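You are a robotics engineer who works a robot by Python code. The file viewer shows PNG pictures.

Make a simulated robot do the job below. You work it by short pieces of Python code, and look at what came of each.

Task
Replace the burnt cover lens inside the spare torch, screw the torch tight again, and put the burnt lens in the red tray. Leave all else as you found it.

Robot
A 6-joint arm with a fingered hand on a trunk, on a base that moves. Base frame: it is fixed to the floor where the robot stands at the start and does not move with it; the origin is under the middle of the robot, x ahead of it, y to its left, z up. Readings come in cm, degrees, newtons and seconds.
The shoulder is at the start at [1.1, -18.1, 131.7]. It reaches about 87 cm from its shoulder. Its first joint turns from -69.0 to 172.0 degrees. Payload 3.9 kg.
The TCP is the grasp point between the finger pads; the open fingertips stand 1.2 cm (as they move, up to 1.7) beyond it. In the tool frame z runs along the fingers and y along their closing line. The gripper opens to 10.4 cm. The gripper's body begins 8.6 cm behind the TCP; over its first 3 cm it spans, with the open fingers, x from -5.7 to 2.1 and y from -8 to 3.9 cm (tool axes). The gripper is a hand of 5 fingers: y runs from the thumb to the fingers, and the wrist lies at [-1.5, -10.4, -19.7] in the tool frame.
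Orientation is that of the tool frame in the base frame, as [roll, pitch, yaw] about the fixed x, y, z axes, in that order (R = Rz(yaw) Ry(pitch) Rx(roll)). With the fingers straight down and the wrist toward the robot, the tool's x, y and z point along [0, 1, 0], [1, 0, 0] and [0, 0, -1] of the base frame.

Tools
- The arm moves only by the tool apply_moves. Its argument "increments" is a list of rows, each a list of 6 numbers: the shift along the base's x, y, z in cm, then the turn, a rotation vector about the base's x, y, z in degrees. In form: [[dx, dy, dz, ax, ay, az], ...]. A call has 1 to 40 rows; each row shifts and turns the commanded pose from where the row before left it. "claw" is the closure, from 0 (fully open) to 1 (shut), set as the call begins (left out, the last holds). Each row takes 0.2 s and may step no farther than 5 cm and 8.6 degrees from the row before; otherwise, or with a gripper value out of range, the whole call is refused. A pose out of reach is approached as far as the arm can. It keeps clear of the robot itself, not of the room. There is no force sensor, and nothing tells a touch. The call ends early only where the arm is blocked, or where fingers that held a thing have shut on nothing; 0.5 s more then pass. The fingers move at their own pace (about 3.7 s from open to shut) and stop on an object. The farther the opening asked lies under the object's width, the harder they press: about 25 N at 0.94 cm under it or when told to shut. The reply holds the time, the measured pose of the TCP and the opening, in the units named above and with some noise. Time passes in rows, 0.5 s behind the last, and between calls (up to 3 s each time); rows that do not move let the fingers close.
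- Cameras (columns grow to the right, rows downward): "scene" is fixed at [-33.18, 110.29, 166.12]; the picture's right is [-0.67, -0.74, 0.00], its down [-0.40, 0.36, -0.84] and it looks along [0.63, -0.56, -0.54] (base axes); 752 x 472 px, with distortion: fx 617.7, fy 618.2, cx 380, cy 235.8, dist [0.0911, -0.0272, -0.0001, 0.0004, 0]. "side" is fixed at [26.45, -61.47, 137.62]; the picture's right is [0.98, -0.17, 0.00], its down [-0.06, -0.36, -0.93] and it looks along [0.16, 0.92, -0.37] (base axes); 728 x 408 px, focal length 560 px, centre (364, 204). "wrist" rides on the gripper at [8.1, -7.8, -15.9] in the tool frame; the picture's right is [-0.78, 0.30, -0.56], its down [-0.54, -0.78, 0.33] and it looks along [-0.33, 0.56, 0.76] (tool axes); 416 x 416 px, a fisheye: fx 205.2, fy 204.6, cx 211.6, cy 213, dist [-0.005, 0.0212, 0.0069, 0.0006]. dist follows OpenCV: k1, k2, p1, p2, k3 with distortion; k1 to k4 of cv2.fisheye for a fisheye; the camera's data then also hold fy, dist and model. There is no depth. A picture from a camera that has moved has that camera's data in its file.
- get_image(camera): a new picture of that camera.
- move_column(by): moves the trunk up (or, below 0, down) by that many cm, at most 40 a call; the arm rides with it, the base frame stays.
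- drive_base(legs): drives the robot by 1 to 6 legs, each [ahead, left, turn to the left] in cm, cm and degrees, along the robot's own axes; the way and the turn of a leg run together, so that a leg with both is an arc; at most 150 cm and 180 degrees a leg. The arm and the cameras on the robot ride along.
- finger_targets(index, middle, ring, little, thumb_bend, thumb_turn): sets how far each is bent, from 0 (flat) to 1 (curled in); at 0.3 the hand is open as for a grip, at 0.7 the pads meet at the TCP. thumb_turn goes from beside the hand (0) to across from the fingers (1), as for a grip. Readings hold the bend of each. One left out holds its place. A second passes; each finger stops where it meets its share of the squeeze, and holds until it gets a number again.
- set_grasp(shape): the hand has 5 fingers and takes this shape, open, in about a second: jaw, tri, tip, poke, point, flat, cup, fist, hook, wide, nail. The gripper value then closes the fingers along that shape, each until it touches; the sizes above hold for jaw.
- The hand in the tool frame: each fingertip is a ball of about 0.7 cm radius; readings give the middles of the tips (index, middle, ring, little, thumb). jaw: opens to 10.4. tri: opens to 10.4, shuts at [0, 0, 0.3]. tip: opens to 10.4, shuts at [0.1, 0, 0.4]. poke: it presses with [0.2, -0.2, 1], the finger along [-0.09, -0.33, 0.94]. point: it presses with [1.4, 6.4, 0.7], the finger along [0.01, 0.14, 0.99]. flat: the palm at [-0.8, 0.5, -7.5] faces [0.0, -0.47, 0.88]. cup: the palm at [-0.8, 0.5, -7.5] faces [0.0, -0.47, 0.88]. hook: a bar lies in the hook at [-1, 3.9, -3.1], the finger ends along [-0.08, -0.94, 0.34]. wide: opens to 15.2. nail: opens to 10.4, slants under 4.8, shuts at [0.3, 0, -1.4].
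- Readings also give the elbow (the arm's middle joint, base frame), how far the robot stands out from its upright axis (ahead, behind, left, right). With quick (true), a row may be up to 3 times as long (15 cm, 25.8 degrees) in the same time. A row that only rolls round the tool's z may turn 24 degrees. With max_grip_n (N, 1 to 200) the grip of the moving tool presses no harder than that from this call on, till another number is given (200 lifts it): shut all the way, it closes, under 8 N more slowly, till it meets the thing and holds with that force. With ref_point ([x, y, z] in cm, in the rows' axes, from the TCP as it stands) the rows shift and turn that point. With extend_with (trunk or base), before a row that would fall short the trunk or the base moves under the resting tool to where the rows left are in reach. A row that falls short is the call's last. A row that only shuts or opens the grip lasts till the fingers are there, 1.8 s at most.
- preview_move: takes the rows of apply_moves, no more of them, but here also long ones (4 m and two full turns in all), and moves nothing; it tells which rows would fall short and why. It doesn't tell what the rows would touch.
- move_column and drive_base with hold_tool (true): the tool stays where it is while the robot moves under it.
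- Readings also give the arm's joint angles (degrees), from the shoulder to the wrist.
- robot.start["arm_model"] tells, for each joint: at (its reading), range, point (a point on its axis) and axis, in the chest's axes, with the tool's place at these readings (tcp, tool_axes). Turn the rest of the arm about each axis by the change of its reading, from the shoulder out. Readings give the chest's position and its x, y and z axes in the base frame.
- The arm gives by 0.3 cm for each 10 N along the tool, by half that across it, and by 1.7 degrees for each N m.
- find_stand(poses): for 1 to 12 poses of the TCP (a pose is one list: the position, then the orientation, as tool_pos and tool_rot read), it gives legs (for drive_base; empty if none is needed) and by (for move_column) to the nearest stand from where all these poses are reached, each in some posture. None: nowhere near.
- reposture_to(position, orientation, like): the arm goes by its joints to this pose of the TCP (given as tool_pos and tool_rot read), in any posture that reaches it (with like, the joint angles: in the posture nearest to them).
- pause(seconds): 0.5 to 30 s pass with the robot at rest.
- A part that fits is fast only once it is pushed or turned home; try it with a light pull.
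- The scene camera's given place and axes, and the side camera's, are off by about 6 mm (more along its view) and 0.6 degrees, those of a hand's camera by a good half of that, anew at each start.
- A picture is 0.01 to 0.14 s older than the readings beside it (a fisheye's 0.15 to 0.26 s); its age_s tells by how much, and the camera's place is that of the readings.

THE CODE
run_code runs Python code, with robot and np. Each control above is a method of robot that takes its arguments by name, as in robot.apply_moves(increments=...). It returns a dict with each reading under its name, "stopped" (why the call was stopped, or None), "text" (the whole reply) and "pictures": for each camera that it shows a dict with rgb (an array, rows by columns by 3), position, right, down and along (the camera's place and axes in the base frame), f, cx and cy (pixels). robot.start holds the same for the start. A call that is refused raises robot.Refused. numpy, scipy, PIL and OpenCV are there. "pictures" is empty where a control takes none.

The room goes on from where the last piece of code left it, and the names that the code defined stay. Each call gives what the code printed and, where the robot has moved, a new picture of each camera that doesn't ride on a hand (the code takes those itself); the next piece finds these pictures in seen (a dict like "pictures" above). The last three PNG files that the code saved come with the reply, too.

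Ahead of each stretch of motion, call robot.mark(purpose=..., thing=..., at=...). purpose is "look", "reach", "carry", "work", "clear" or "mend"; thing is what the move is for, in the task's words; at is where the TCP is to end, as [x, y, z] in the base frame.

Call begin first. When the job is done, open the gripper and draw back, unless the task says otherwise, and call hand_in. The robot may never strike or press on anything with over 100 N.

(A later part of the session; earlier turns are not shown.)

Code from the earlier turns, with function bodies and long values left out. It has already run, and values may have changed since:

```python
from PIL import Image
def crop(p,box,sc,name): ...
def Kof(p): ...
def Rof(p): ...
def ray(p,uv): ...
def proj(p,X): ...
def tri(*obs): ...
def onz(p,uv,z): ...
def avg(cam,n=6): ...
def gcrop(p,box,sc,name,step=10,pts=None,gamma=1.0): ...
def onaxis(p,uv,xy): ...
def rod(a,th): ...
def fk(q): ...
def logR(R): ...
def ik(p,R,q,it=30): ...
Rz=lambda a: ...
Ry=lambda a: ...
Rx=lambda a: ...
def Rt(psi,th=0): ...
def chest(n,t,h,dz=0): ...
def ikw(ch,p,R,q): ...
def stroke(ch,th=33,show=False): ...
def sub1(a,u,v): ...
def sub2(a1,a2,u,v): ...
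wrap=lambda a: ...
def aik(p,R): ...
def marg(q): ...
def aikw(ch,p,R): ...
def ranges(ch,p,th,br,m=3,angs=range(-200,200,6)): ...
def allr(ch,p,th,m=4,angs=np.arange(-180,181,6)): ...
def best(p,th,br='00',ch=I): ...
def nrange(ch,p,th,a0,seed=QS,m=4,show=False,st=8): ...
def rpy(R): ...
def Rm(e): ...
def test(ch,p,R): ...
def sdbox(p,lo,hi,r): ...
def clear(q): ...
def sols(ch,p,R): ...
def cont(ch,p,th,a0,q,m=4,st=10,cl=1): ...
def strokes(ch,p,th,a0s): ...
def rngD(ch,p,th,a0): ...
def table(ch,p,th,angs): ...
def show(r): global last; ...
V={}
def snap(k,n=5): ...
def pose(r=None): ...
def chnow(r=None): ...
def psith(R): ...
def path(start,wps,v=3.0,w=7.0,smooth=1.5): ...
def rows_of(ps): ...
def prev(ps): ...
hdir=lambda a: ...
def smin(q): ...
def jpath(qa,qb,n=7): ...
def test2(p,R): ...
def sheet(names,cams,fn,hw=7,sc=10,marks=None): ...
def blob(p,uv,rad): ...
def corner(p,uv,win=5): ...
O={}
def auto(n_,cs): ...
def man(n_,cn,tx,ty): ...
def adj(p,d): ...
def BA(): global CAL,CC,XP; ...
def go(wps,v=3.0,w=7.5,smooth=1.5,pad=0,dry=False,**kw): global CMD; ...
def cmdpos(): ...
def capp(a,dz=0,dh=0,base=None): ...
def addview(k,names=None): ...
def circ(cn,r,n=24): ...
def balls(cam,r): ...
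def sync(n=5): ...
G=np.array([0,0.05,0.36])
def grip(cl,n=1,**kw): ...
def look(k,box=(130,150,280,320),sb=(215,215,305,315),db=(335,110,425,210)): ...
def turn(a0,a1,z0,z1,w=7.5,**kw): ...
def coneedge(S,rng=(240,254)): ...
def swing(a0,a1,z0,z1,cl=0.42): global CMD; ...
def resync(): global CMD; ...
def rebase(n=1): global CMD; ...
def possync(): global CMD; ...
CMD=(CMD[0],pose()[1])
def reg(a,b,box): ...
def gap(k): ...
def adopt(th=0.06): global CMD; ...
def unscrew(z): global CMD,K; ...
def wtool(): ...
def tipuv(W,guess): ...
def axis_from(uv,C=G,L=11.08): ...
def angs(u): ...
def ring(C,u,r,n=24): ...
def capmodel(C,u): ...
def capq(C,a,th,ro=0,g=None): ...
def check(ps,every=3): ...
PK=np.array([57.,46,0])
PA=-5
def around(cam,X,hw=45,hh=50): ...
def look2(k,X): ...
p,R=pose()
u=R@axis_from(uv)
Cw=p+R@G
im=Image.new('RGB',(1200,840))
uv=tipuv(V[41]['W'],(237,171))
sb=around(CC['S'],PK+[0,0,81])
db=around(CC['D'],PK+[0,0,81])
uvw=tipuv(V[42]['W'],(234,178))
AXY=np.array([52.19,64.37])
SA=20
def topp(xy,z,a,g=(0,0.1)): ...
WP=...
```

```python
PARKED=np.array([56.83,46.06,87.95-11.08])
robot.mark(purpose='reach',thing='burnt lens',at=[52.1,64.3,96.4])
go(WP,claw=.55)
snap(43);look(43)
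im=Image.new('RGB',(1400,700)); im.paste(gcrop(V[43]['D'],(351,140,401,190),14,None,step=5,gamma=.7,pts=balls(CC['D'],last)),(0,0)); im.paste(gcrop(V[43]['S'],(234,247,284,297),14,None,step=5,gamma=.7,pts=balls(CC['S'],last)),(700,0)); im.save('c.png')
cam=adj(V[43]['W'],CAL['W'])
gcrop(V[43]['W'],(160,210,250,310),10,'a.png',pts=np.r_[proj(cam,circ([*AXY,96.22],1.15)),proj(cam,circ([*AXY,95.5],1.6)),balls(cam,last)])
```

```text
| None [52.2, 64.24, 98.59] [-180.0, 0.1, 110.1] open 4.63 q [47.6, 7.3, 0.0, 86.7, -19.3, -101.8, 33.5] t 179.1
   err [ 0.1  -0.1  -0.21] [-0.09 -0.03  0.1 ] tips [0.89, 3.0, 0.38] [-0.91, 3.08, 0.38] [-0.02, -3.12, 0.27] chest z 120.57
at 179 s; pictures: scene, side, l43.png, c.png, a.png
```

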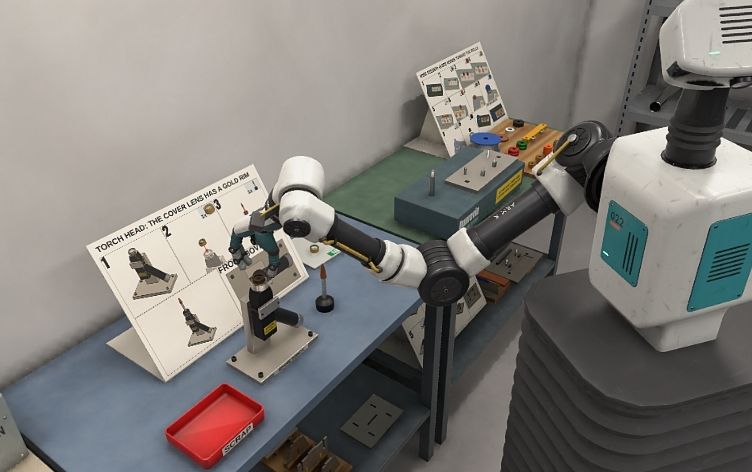

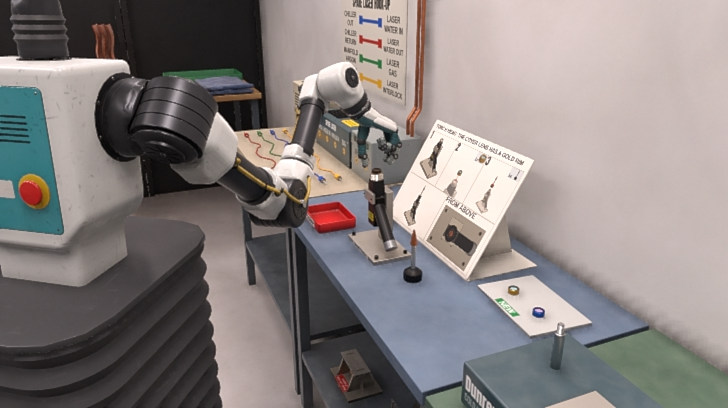

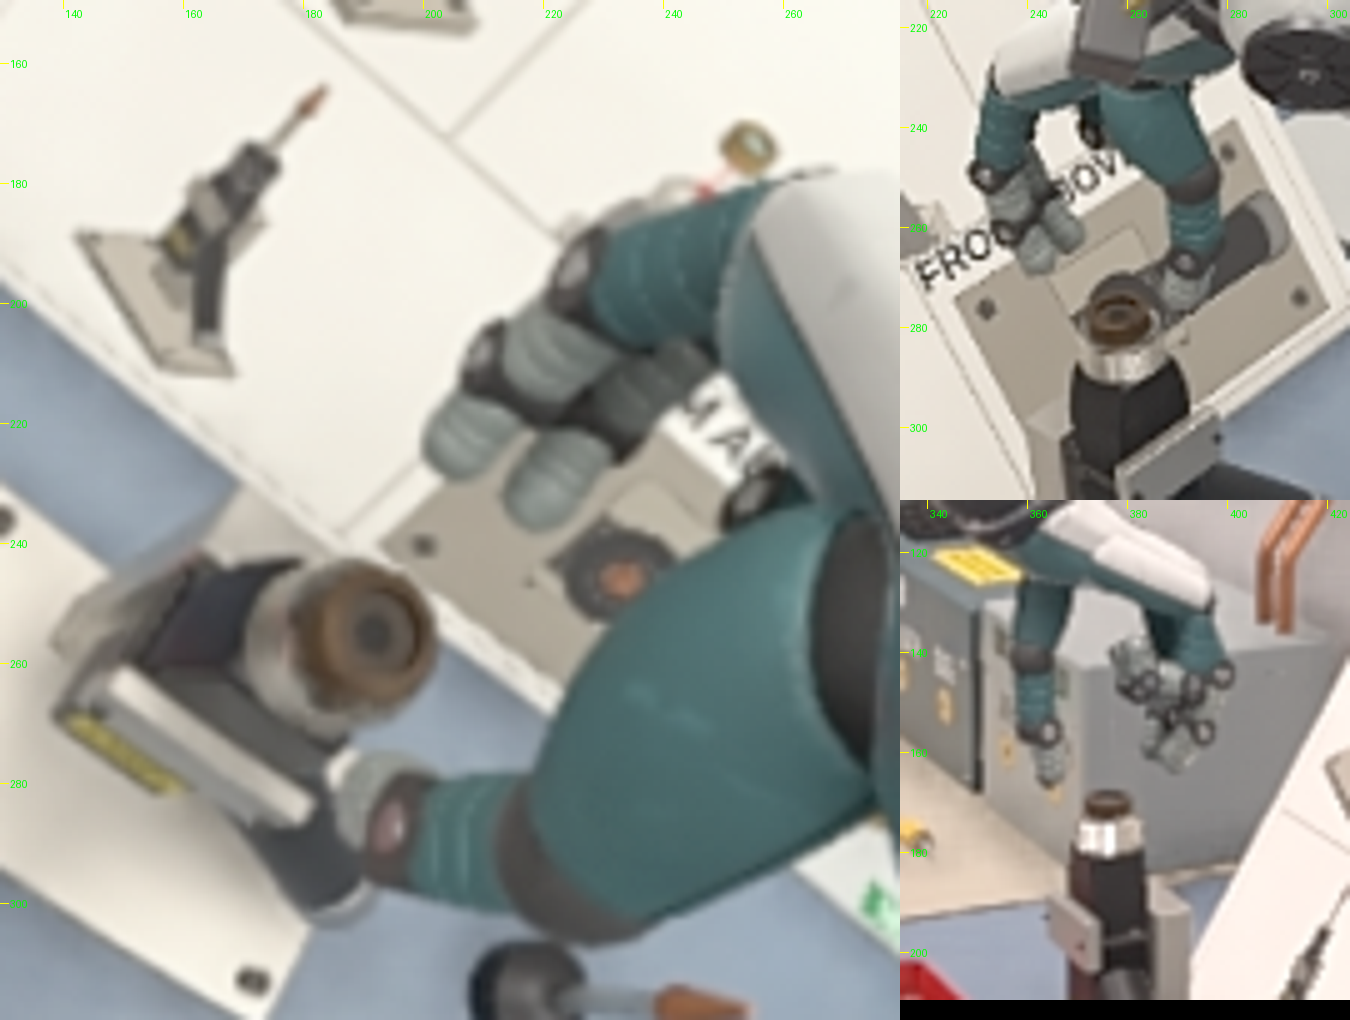

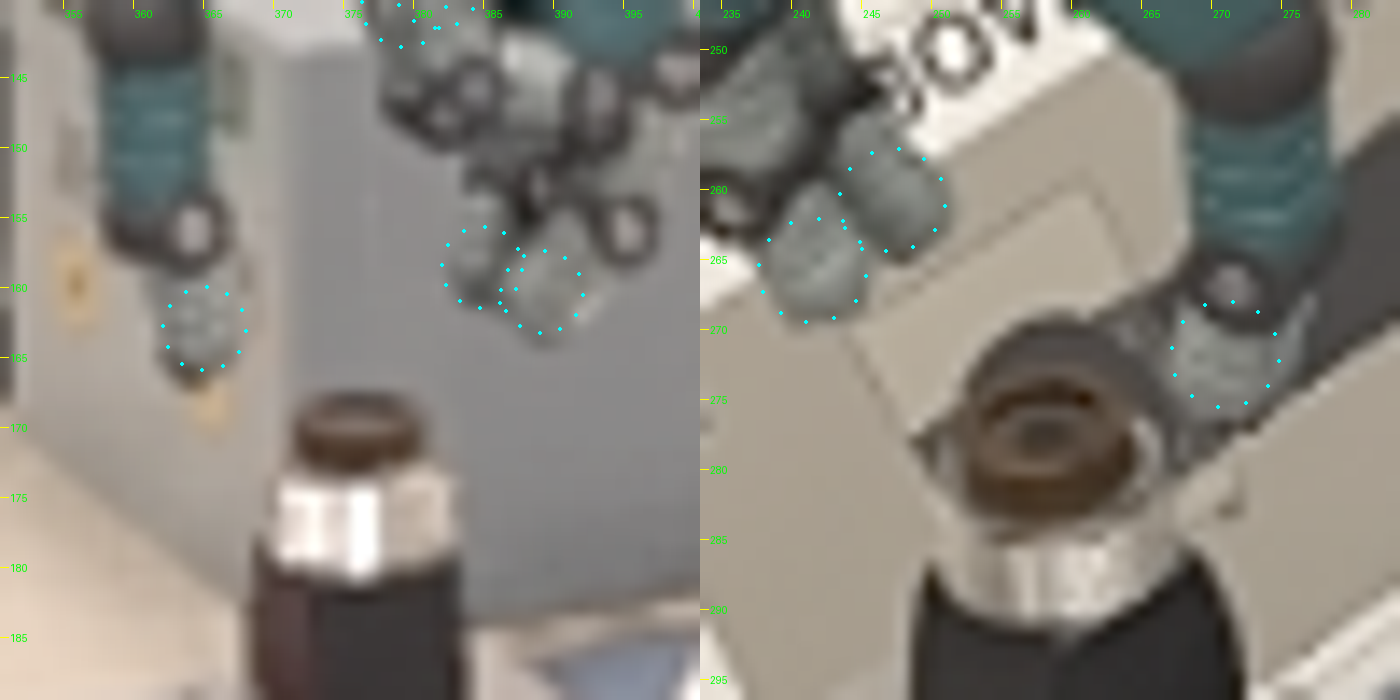

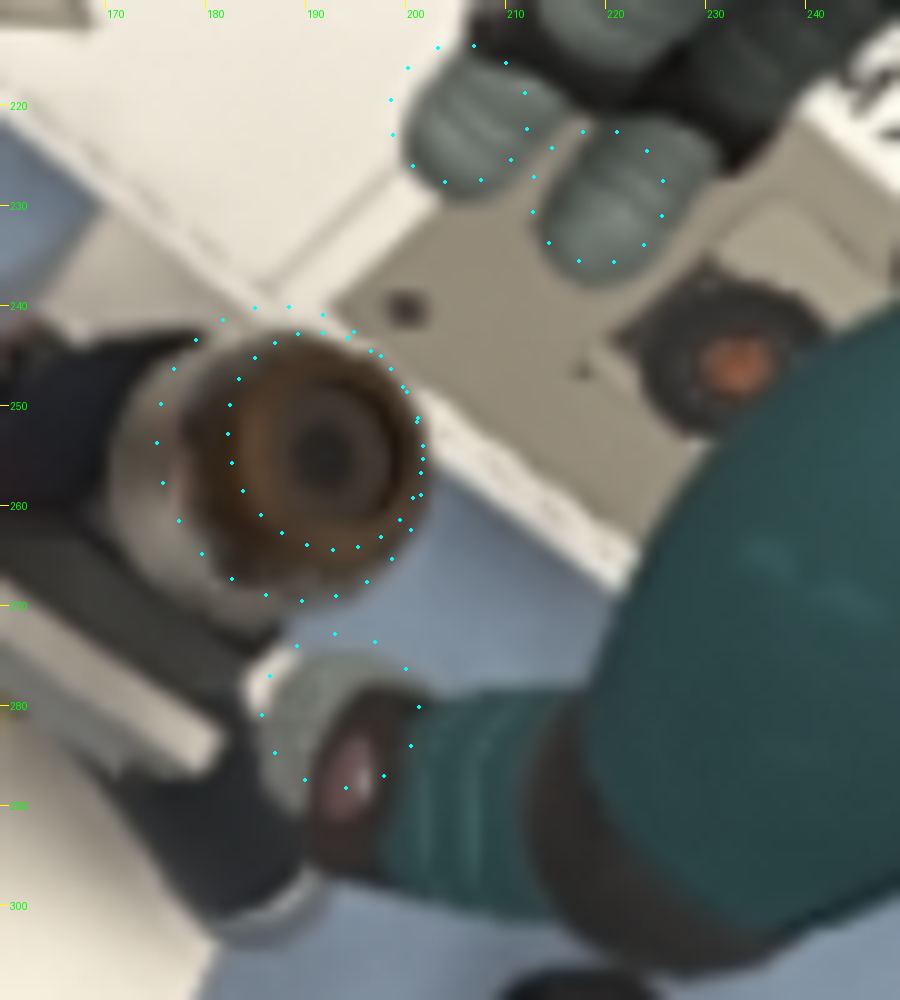

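```python
WTOOL=wtool()
print([proj(WTOOL,f)[0] for f in last['fingertips']])
for z in(2.2,2.38,2.58): print(onz(WTOOL,(192.7,254.9),z))
adopt()
go([topp(AXY,96.7,SA)+(.8,)],smooth=1,claw=.68)
snap(44)
def look3(k,pts=None):
    v=V[k]; im=Image.new('RGB',(1400,1000)); im.paste(gcrop(v['W'],(165,205,245,305),10,None,gamma=.7,pts=pts),(0,0))
    im.paste(gcrop(v['D'],(356,150,396,183),15,None,step=5,gamma=.7),(800,0)); im.paste(gcrop(v['S'],(238,260,278,293),15,None,step=5,gamma=.7),(800,500)); im.save('m%s.png'%k)
look3(44,proj(WTOOL,circ([0,.12,.33],1.15)))
```

```text
[  7.92  -7.64 -15.86] [0.1  0.11 0.1 ]
[array([205.84, 222.18]), array([219.71, 230.41]), array([267.91, 259.92]), array([281.51, 263.9 ]), array([194.01, 282.06])]
[ 0.19 -0.04  2.2 ]
[0.12 0.03 2.38]
[0.03 0.12 2.58]
   possync [ 0.03 -0.02 -0.04]
| None [52.14, 64.31, 96.66] [-179.9, 0.1, 110.1] open 3.1 q [45.6, 7.2, 0.0, 86.2, -19.2, -99.6, 34.6] t 180.3
   err [ 0.04 -0.03 -0.04] [-0.13  0.06  0.1 ] tips [0.8, 2.36, 0.33] [-0.87, 2.23, 0.39] [0.04, -2.57, 0.38] chest z 120.57
at 180 s; pictures: scene, side, m44.png
```

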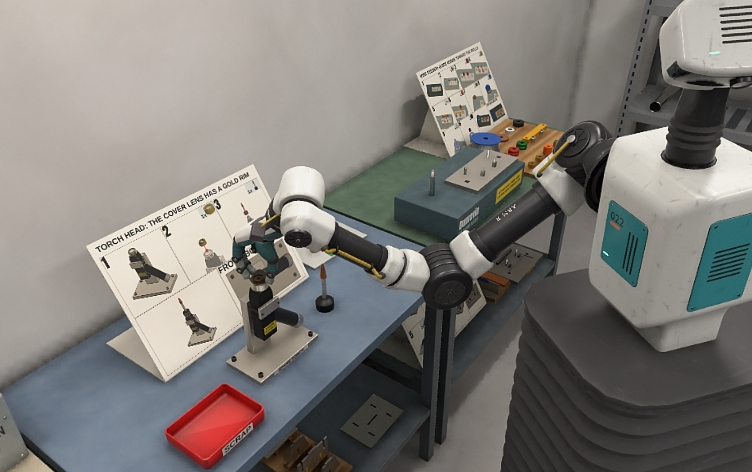

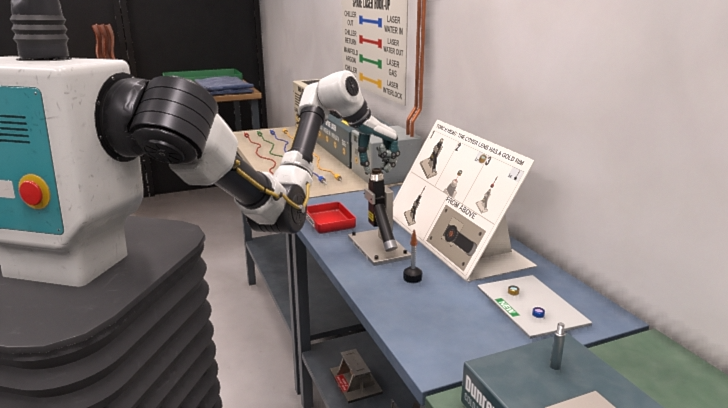

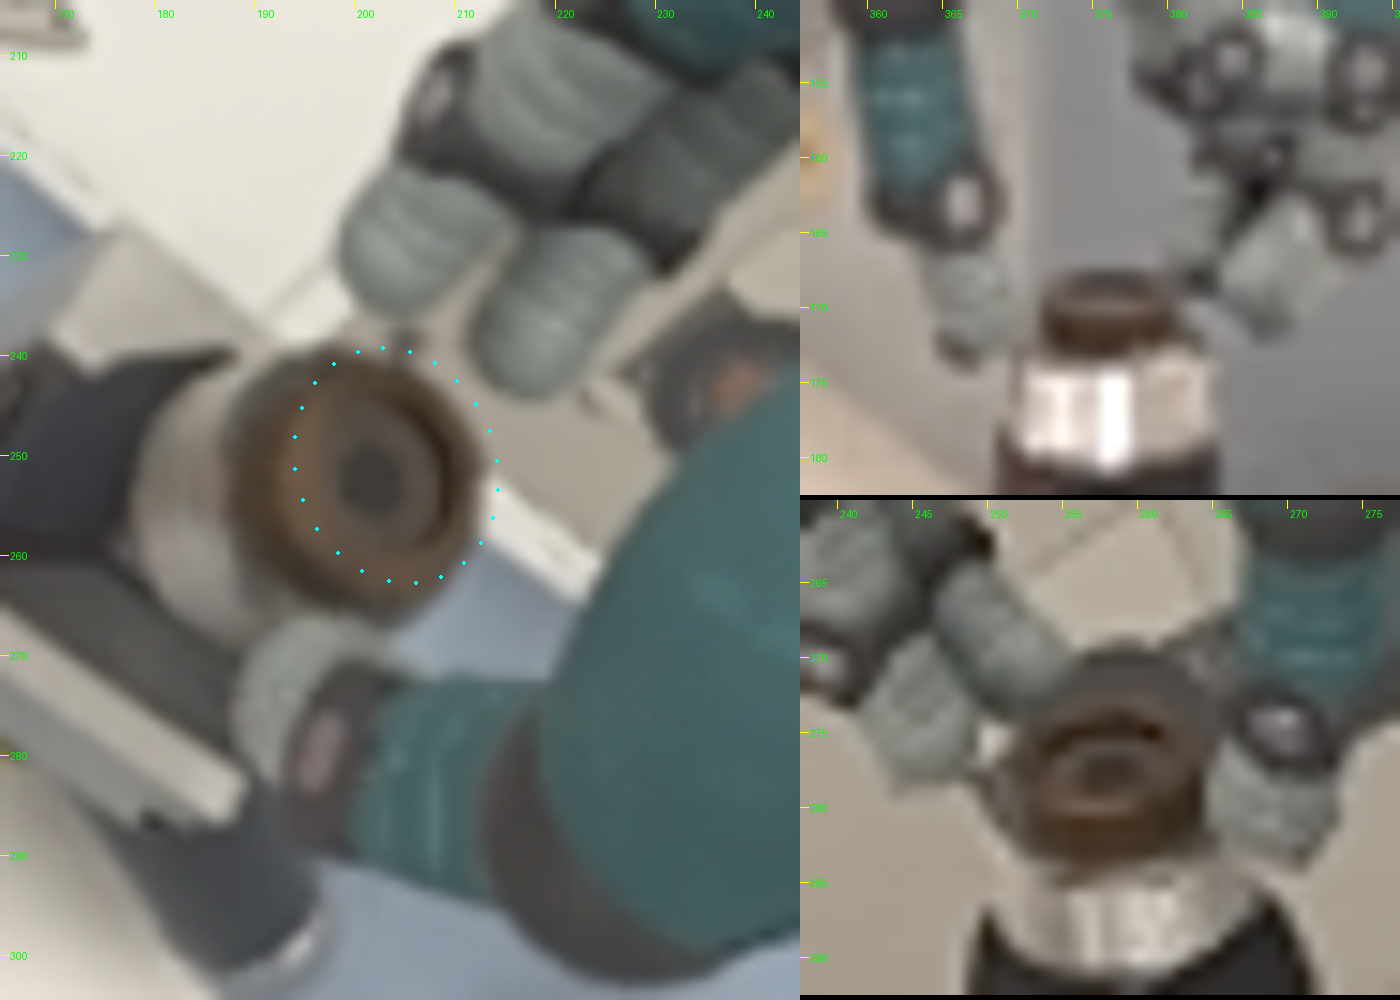

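```python
print(onz(WTOOL,(201.5,252.3),.46))
go([topp(AXY+[-.05,0],96.48,SA)+(.3,)],smooth=.5)
grip(1.0,max_grip_n=12)
snap(45);look3(45,proj(WTOOL,circ([0,.12,.25],1.15)))
```

```text
[ 0.18 -0.09  0.46]
| None [52.0, 64.32, 96.46] [-180.0, 0.2, 110.1] open 3.14 q [45.3, 7.0, 0.0, 86.3, -19.4, -99.4, 34.7] t 180.9
   err [-0.05 -0.02 -0.02] [-0.19 -0.07  0.1 ] tips [0.8, 2.36, 0.33] [-0.87, 2.23, 0.39] [0.04, -2.57, 0.38] chest z 120.57
| None [52.01, 64.33, 96.61] [179.9, 0.0, 110.0] open 1.93 q [45.3, 7.0, 0.0, 86.4, -19.5, -99.4, 34.6] t 182.2
   err [-0.04 -0.01  0.13] [ 0.03 -0.09  0.  ] tips [0.98, 1.63, 0.4] [-0.87, 1.76, 0.41] [-0.01, -1.63, 0.26]
at 182 s; pictures: scene, side, m45.png
```

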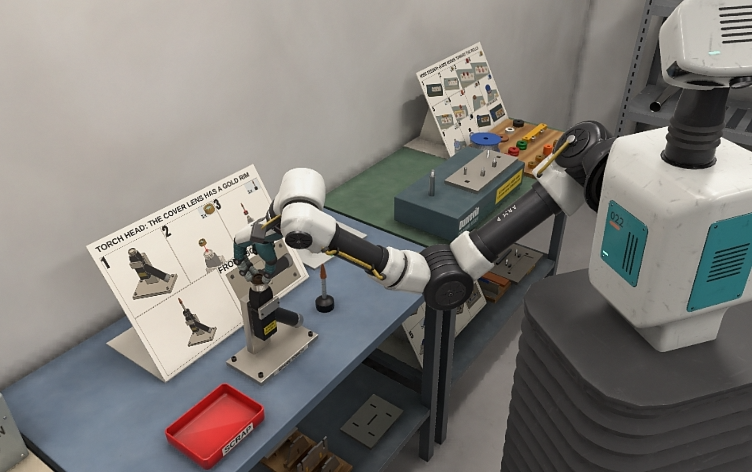

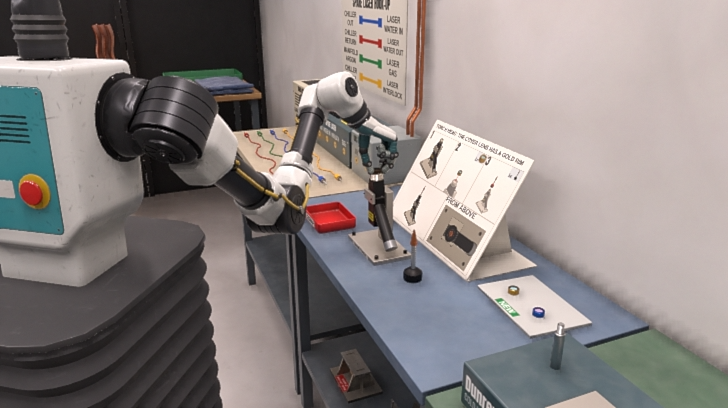

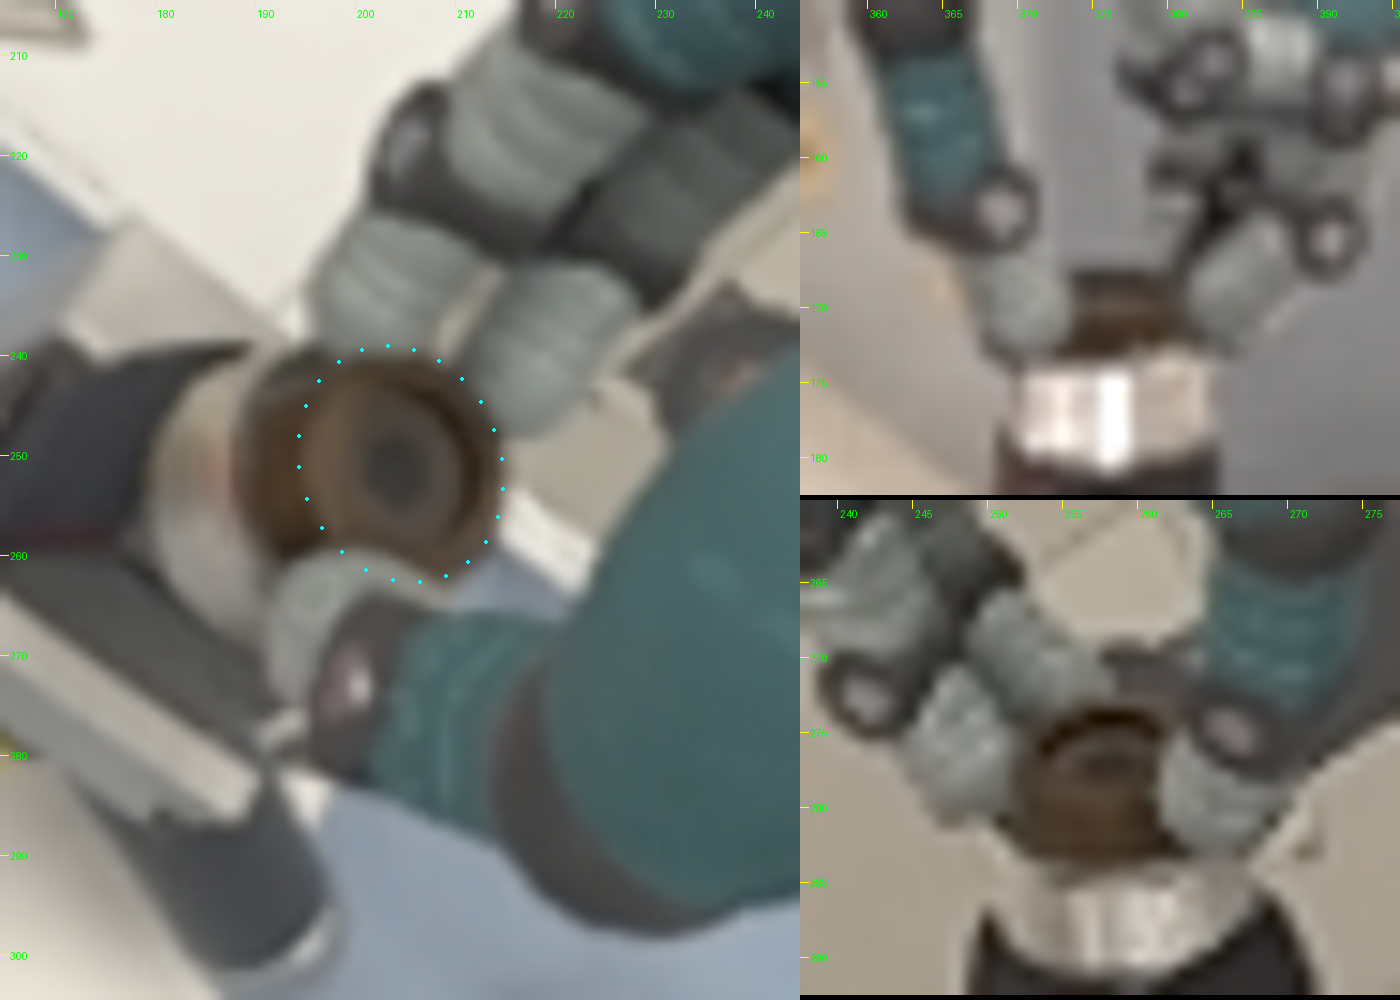

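```python
robot.mark(purpose='carry',thing='burnt lens',at=[42.0,80.5,77.8])
go([topp(AXY+[-.05,0],97.2,SA)+(.3,),topp(AXY+[-.05,0],98.3,SA)+(.6,)],smooth=1)
snap(46);look3(46,proj(WTOOL,circ([0,.12,.25],1.15)))
```

```text
| None [52.03, 64.25, 98.36] [-179.9, 0.1, 110.1] open 1.83 q [47.4, 7.1, 0.0, 86.5, -19.5, -101.4, 33.6] t 183.8
   err [-0.02 -0.09  0.06] [-0.13  0.06  0.1 ] tips [1.04, 1.39, 0.31] [-0.9, 1.46, 0.27] [0.11, -1.51, 0.21] chest z 120.58
at 184 s; pictures: scene, side, m46.png
```

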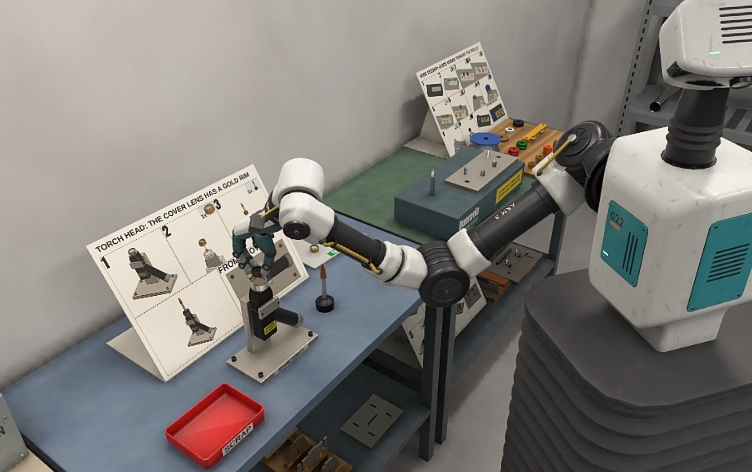

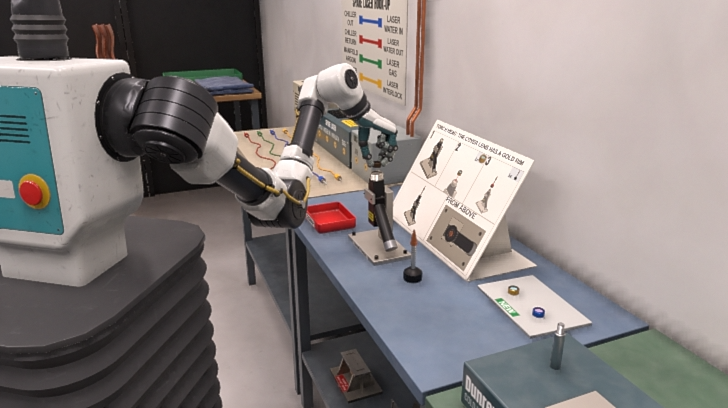

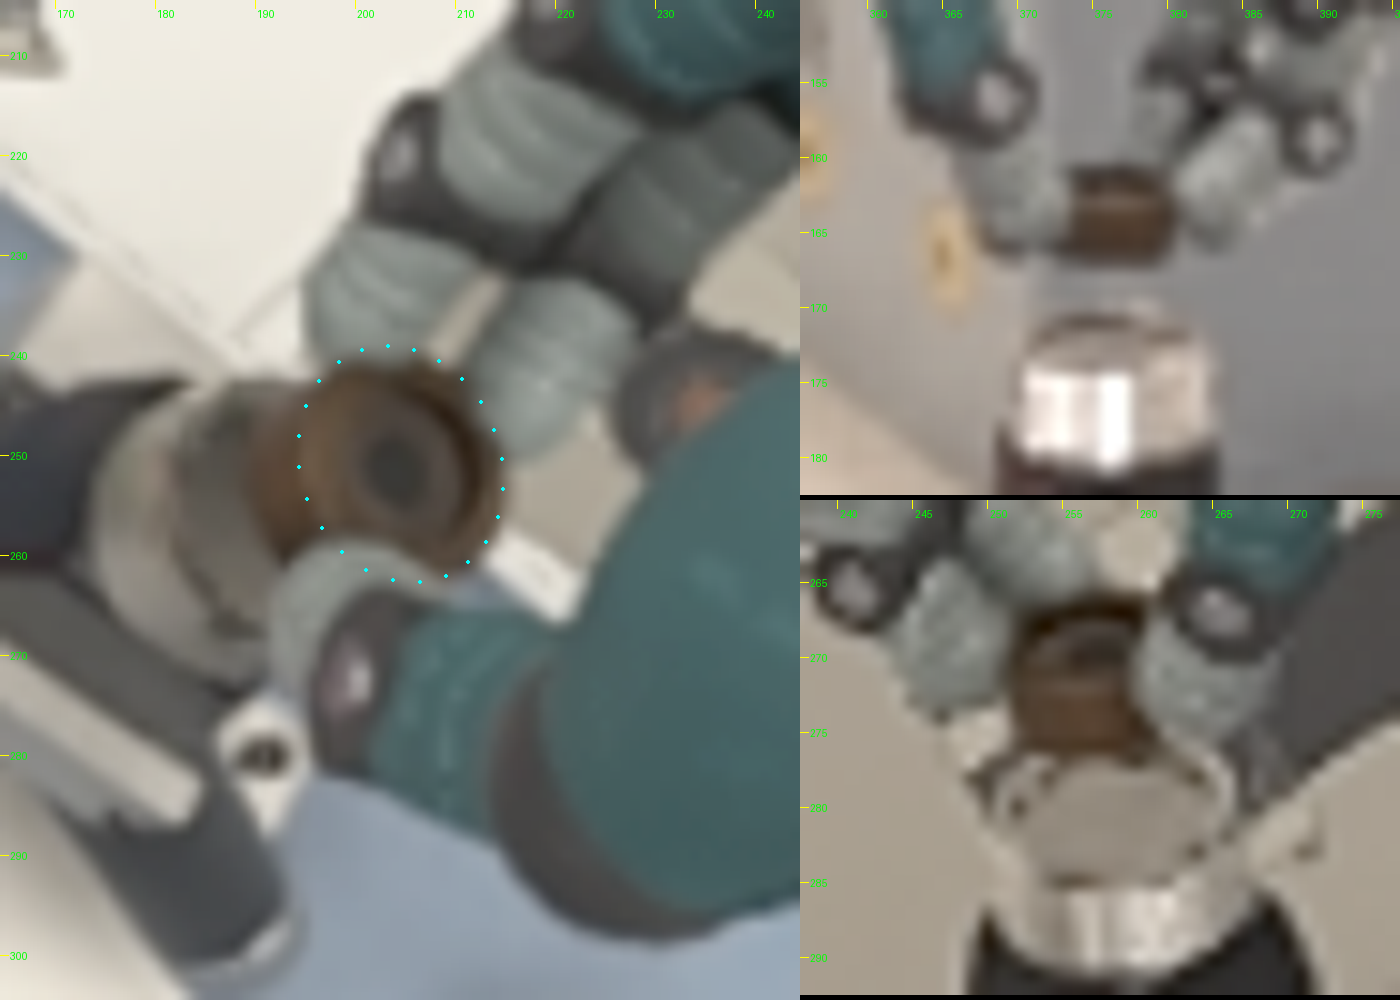

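```python
TR=np.array([41.9,80.0])
WP=[topp([51,66.3],99.8,SA+3)+(2,),topp([46,74.5],97.5,38),topp([42.6,79],89,50),topp(TR,81,52),topp(TR,77.7,52)+(1.2,)]
ps=go(WP,dry=True)
go(WP)
snap(47);look2(47,[*TR,81])
```

```text
15 every row is in reach
0 True [52.  64.3 98.3] 20 [  47.    8.    0.   86.  -19. -101.   34.] 5.8 -14.1 [28. 40. 99.]
2 True [50.9 66.3 99.4] 23 [  50.    5.    0.   84.  -20. -100.   32.] 6.4 -14.0 [ 27.  42. 100.]
4 True [48.  71.  98.5] 32 [ 52.   0.   0.  78. -20. -95.  27.] 6.7 -13.5 [ 25.  44. 101.]
6 True [45.3 75.2 95.9] 40 [ 53.  -3.   0.  72. -19. -87.  23.] 6.8 -12.6 [ 23.  45. 101.]
8 True [43.3 77.9 91. ] 47 [ 51.  -5.   0.  66. -17. -78.  20.] 6.0 -11.6 [ 22.  45. 100.]
10 True [42.2 79.4 85.4] 51 [ 49.  -6.   0.  58. -16. -69.  20.] 5.3 -10.1 [ 21.  44. 100.]
12 True [41.8 79.9 80.5] 52 [ 49.  -6.   0.  49. -17. -60.  21.] 5.1 -8.5 [21. 44. 99.]
14 True [41.8 79.9 78.1] 52 [ 49.  -6.   0.  45. -17. -55.  23.] 5.1 -7.6 [21. 44. 99.]
15 True [41.8 79.9 77.7] 52 [ 49.  -6.   0.  44. -17. -54.  23.] 5.2 -7.4 [21. 44. 99.]
| None [41.89, 79.89, 77.75] [179.6, -0.2, 142.2] open 1.77 q [48.5, -5.9, 0.0, 44.7, -17.5, -54.6, 22.6] t 187.1
   err [ 0.05 -0.03  0.05] [ 0.44 -0.09  0.2 ] tips [0.79, 1.41, 0.33] [-0.99, 1.46, 0.3] [0.09, -1.6, 0.28] chest z 120.46
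at 187 s; pictures: scene, side, l47.png
```

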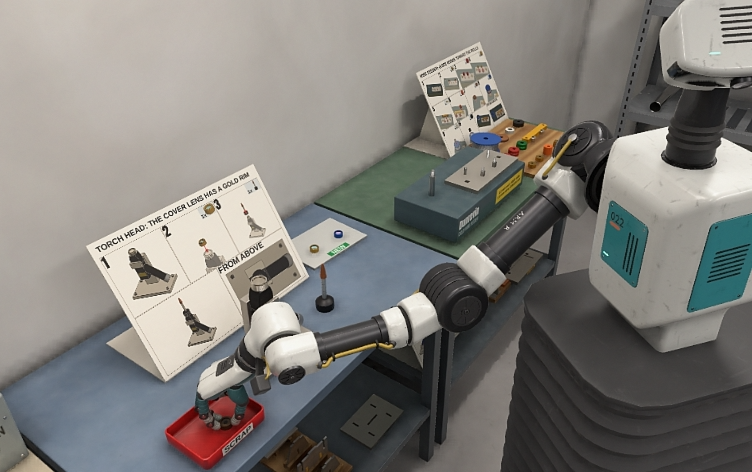

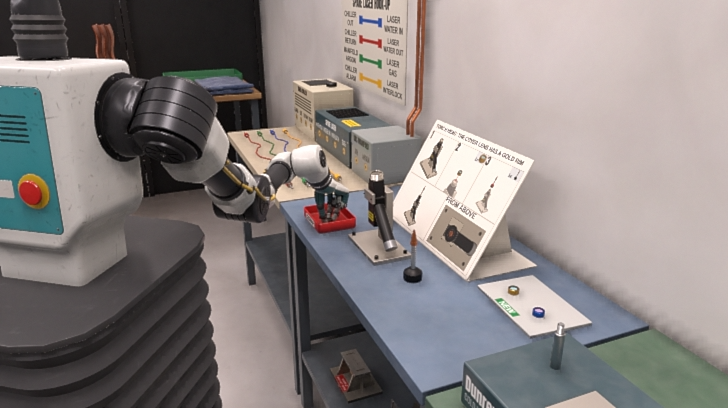

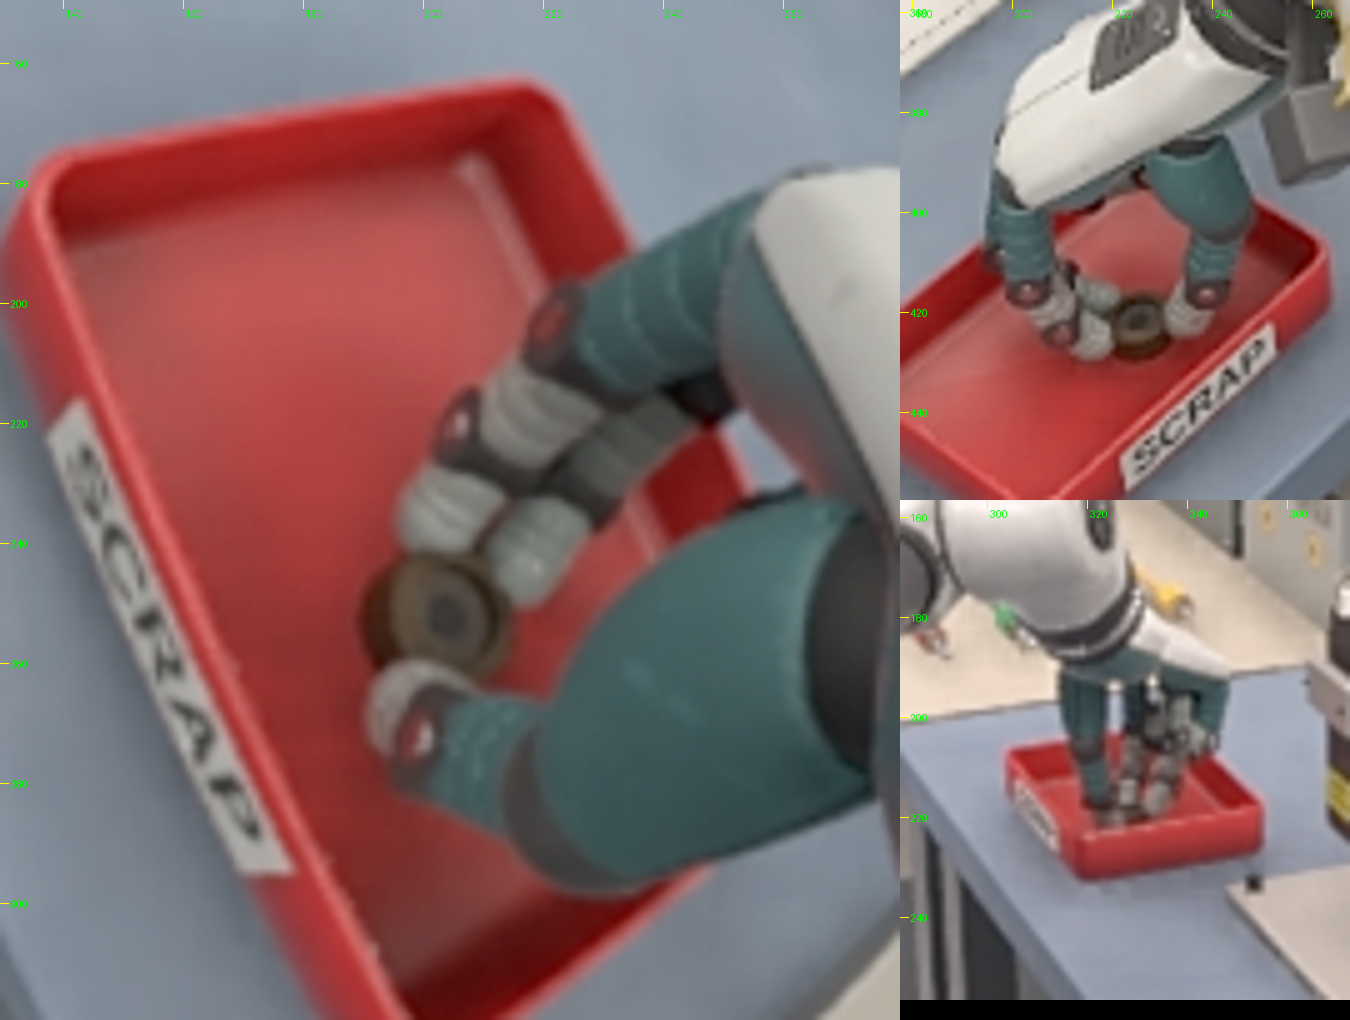

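```python
robot.mark(purpose='clear',thing='burnt lens',at=CMD[0].tolist())
grip(0.62)
GL=XP['gold'][:2].copy(); LA=0
HP=np.array([[1,2.6,.4],[-1,2.6,.4],[0,-2.7,.3],[1.5,5.5,-3.5],[-1,5.5,-3.5],[-4.5,4,-2.5],[2,3,-8],[-5.5,3,-8],[0,-4,-4],[0,-6,-9],[8,-7.7,-15.9],[-1.5,-10.4,-15]])
def sheetd(P):
    o=XP['s4'];e1=XP['s3']-o;e2=XP['s2']-o;a=np.clip((P-o)@e1/(e1@e1),0,1);b=np.clip((P-o)@e2/(e2@e2),0,1);return np.linalg.norm(P-o-np.outer(a,e1)-np.outer(b,e2),axis=1).min()
def segd(P,xy,z0,z1): return np.hypot(np.linalg.norm(P[:,:2]-xy,axis=1),P[:,2]-np.clip(P[:,2],z0,z1)).min()
def room(ps):
    Ps=[p+HP@R.T for p,R in ps]; print('sheet',min(map(sheetd,Ps)),'nose',min(segd(P,PARKED[:2],76,88) for P in Ps),'torch',min(segd(P,AXY,76,95.5) for P in Ps))
WP=[topp(TR,81,52)+(2,),topp([42.5,78.5],91,46),topp([45.5,71],98.5,28),topp([53,59],99,0),topp([62,49.5],93,-14),topp([68.5,39.5],86.5,-12),topp(GL+[-1,.4],82,-3),topp(GL,79.6,LA)+(2,)]
ps=go(WP,dry=True,v=4.2,smooth=2);room(ps);print(check(ps,0))
```

```text
| None [41.86, 79.83, 77.64] [179.7, -0.3, 142.2] open 4.01 q [48.4, -5.8, 0.0, 44.6, -17.4, -54.6, 22.6] t 188.6
   err [ 0.02 -0.09 -0.06] [0.42 0.05 0.2 ] tips [0.81, 2.72, 0.39] [-0.88, 2.67, 0.46] [0.01, -2.8, 0.31]
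23 every row is in reach
0 True [41.8 79.9 77.7] 52 [ 49.  -6.   0.  44. -17. -55.  23.] 5.1 -7.5 [21. 44. 99.]
2 True [41.8 79.9 79.7] 52 [ 49.  -6.   0.  48. -17. -59.  22.] 5.0 -8.4 [21. 44. 99.]
4 True [42.1 79.1 86.2] 49 [ 49.  -6.   0.  59. -18. -71.  21.] 5.3 -10.5 [ 21.  44. 100.]
6 True [43.4 76.1 93.3] 40 [ 50.  -6.   0.  71. -21. -84.  25.] 5.7 -12.5 [ 21.  45. 100.]
8 True [45.9 70.4 97.9] 27 [ 50.  -3.   0.  81. -25. -97.  31.] 5.7 -14.1 [ 23.  44. 100.]
10 True [49.6 64.2 98.8] 12 [  48.    3.    0.   87.  -27. -105.   39.] 5.3 -14.7 [25. 42. 99.]
12 True [53.8 58.2 98.2] -1 [  44.   12.    0.   90.  -25. -110.   48.] 5.5 -14.4 [29. 38. 98.]
14 True [58.9 52.7 95. ] -9 [  38.   22.    0.   89.  -16. -109.   58.] 6.3 -12.9 [33. 33. 97.]
16 True [63.5 47.  91.4] -13 [  30.   33.    0.   89.   -5. -104.   66.] 8.3 -11.1 [36. 26. 97.]
18 True [67.6 41.1 87.4] -12 [ 18.  45.   0.  89.   9. -94.  72.] 11.7 -9.2 [39. 18. 98.]
20 True [72.7 36.6 83.3] -6 [ 11.  52.   0.  80.  18. -76.  68.] 14.1 -8.2 [ 40.  14. 101.]
22 True [75.5 34.9 80.1] -1 [ 13.  51.   0.  69.  19. -65.  59.] 13.8 -8.0 [ 40.  15. 100.]
23 True [75.7 34.9 79.6] 0 [ 13.  51.   0.  68.  19. -63.  58.] 13.7 -8.0 [ 40.  15. 100.]
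sheet 3.5407470595801596 nose 5.327834396005199 torch 2.9419250807425423
7.5
at 189 s; pictures: scene, side
```

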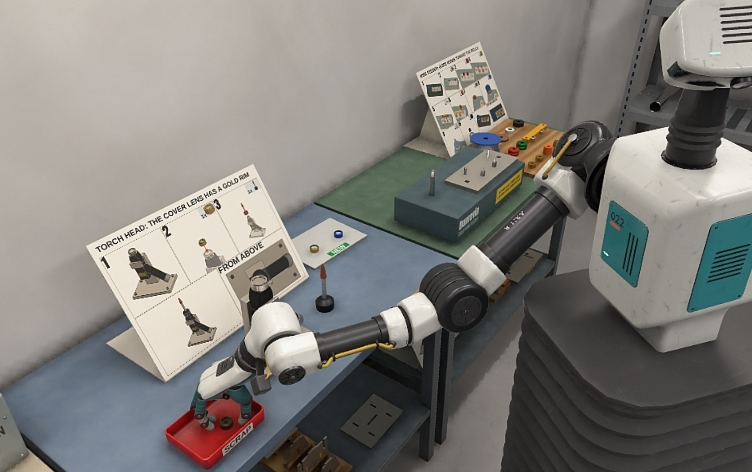

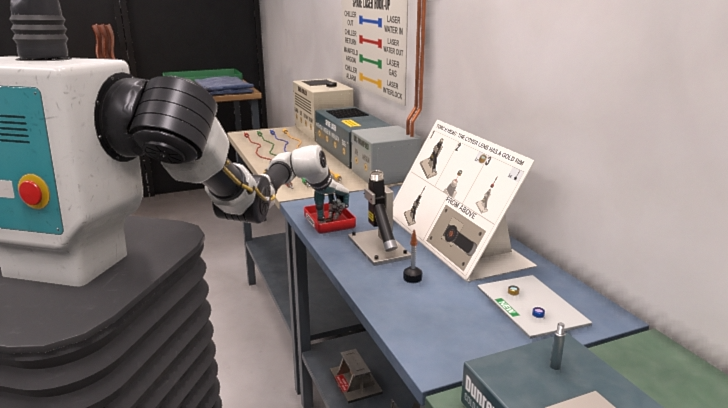

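```python
WP=[topp(TR,81,52)+(2,),topp([42.5,78.5],91,46),topp([45.,71],99.5,30),topp([52.5,59],100,5),topp([61.5,49.5],93.5,-10),topp([68,39.],86.8,-10),topp(GL+[-1.2,.2],82.3,-3),topp(GL,80,LA)+(2,)]
ps=path(CMD,WP,v=4.2,smooth=2);room(ps);print(check(ps,0))
robot.mark(purpose='reach',thing='new cover lens (gold rim)',at=[*GL,78.0])
go(WP,v=4.2,smooth=2)
snap(48)
def look3(k,pts=None,X=None,bl=False):
    v=V[k]; im=Image.new('RGB',(1400,1000)); im.paste(gcrop(v['W'],(165,205,245,305),10,None,gamma=.7,pts=pts),(0,0))
    X=[*AXY,96.5] if X is None else X
    for j,cn in enumerate('DS'): im.paste(gcrop(v[cn],around(CC[cn],X,20,16),15,None,step=5,gamma=.7,pts=balls(CC[cn],v['r']) if bl else None),(800,500*j))
    im.save('m%s.png'%k)
look3(48,proj(WTOOL,circ([0,.1,2.2],1.15)),[*GL,78.2],True)
```

```text
sheet 4.129905406295817 nose 5.117591638738301 torch 3.9170328497017595
7.5
| None [75.61, 34.68, 79.86] [179.9, -0.1, 90.0] open 3.93 q [11.6, 51.7, 0.0, 70.9, 19.5, -64.5, 59.7] t 193.6
   err [-0.11 -0.18 -0.14] [ 0.1 -0.1 -0. ] tips [0.87, 2.61, 0.44] [-0.88, 2.67, 0.46] [0.01, -2.8, 0.31] chest z 120.55
at 194 s; pictures: scene, side, m48.png
```

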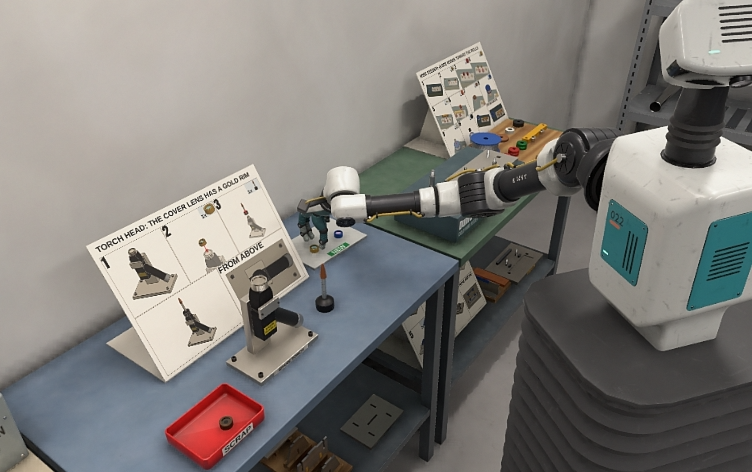

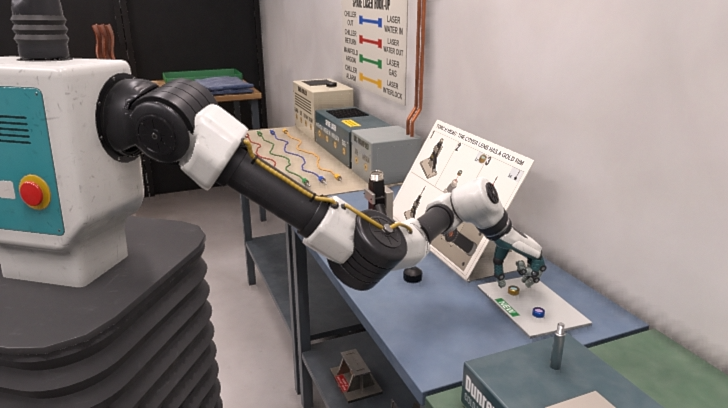

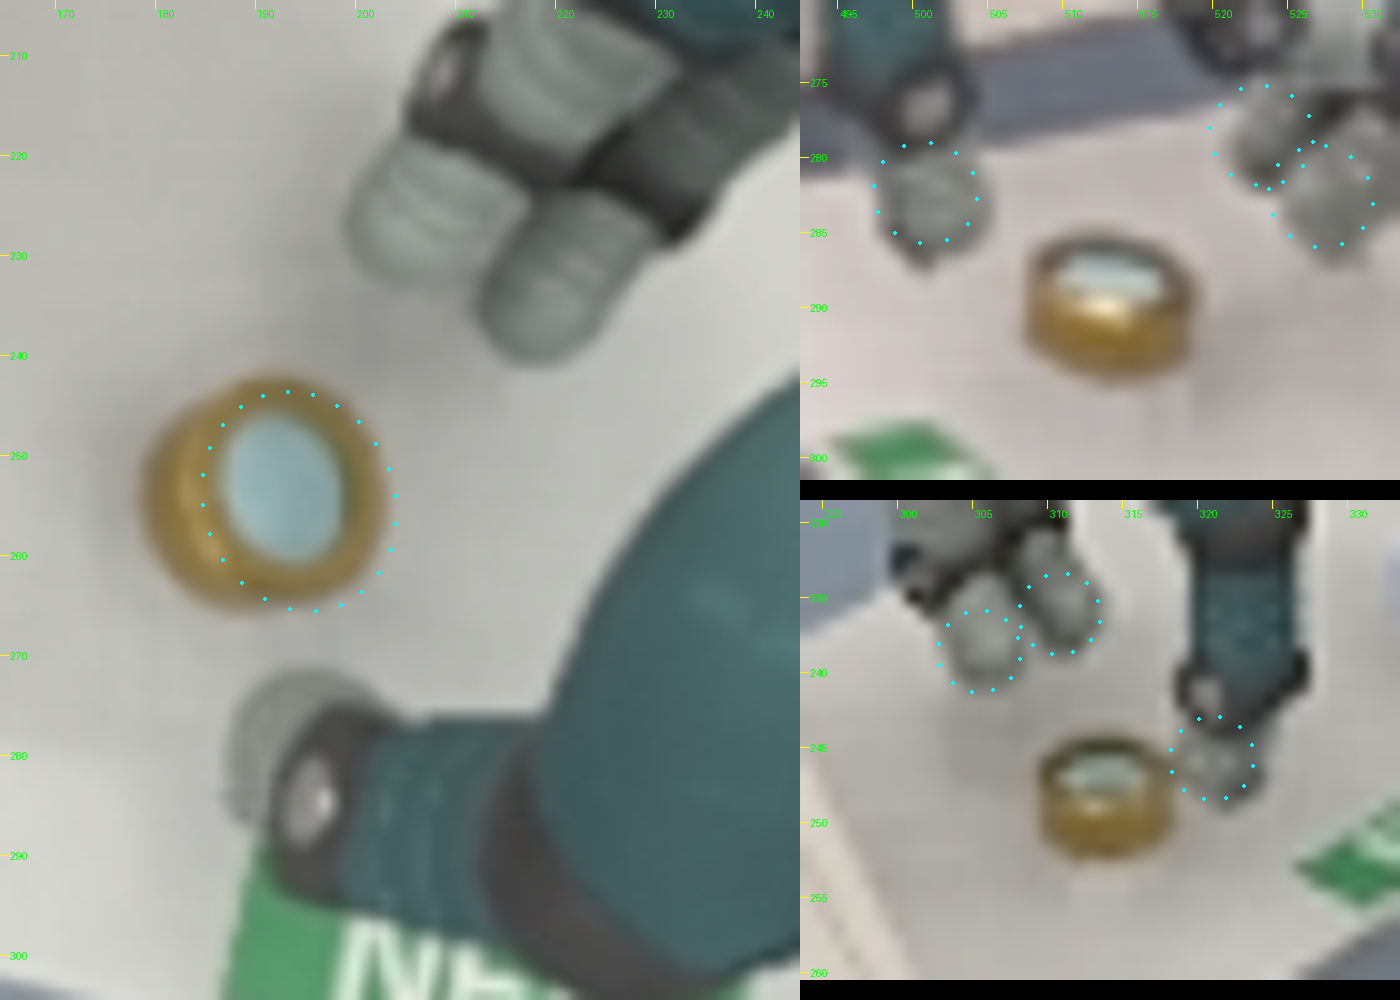

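```python
e=onz(WTOOL,(193.3,253.3),2.15); print(e)
adopt()
GL2=(CMD[0]+CMD[1]@e)[:2]; print(GL2,GL)
go([topp(GL2,78.6,LA)+(.8,),topp(GL2,78.08,LA)+(.4,)],smooth=1,claw=.7)
snap(49);look3(49,proj(WTOOL,circ([0,.1,.27],1.15)),[*GL,78.2])
```

```text
[0.21 0.13 2.15]
   possync [ 0.02 -0.02 -0.  ]
[75.84 35.08] [75.82 34.86]
| None [75.88, 34.97, 78.04] [179.9, -0.1, 90.0] open 3.03 q [13.9, 48.8, 0.0, 66.9, 16.8, -62.4, 58.2] t 194.9
   err [ 0.14 -0.11 -0.04] [ 0.1 -0.1 -0. ] tips [0.9, 2.25, 0.45] [-0.92, 2.32, 0.49] [-0.01, -2.29, 0.32] chest z 120.55
at 195 s; pictures: scene, side, m49.png
```

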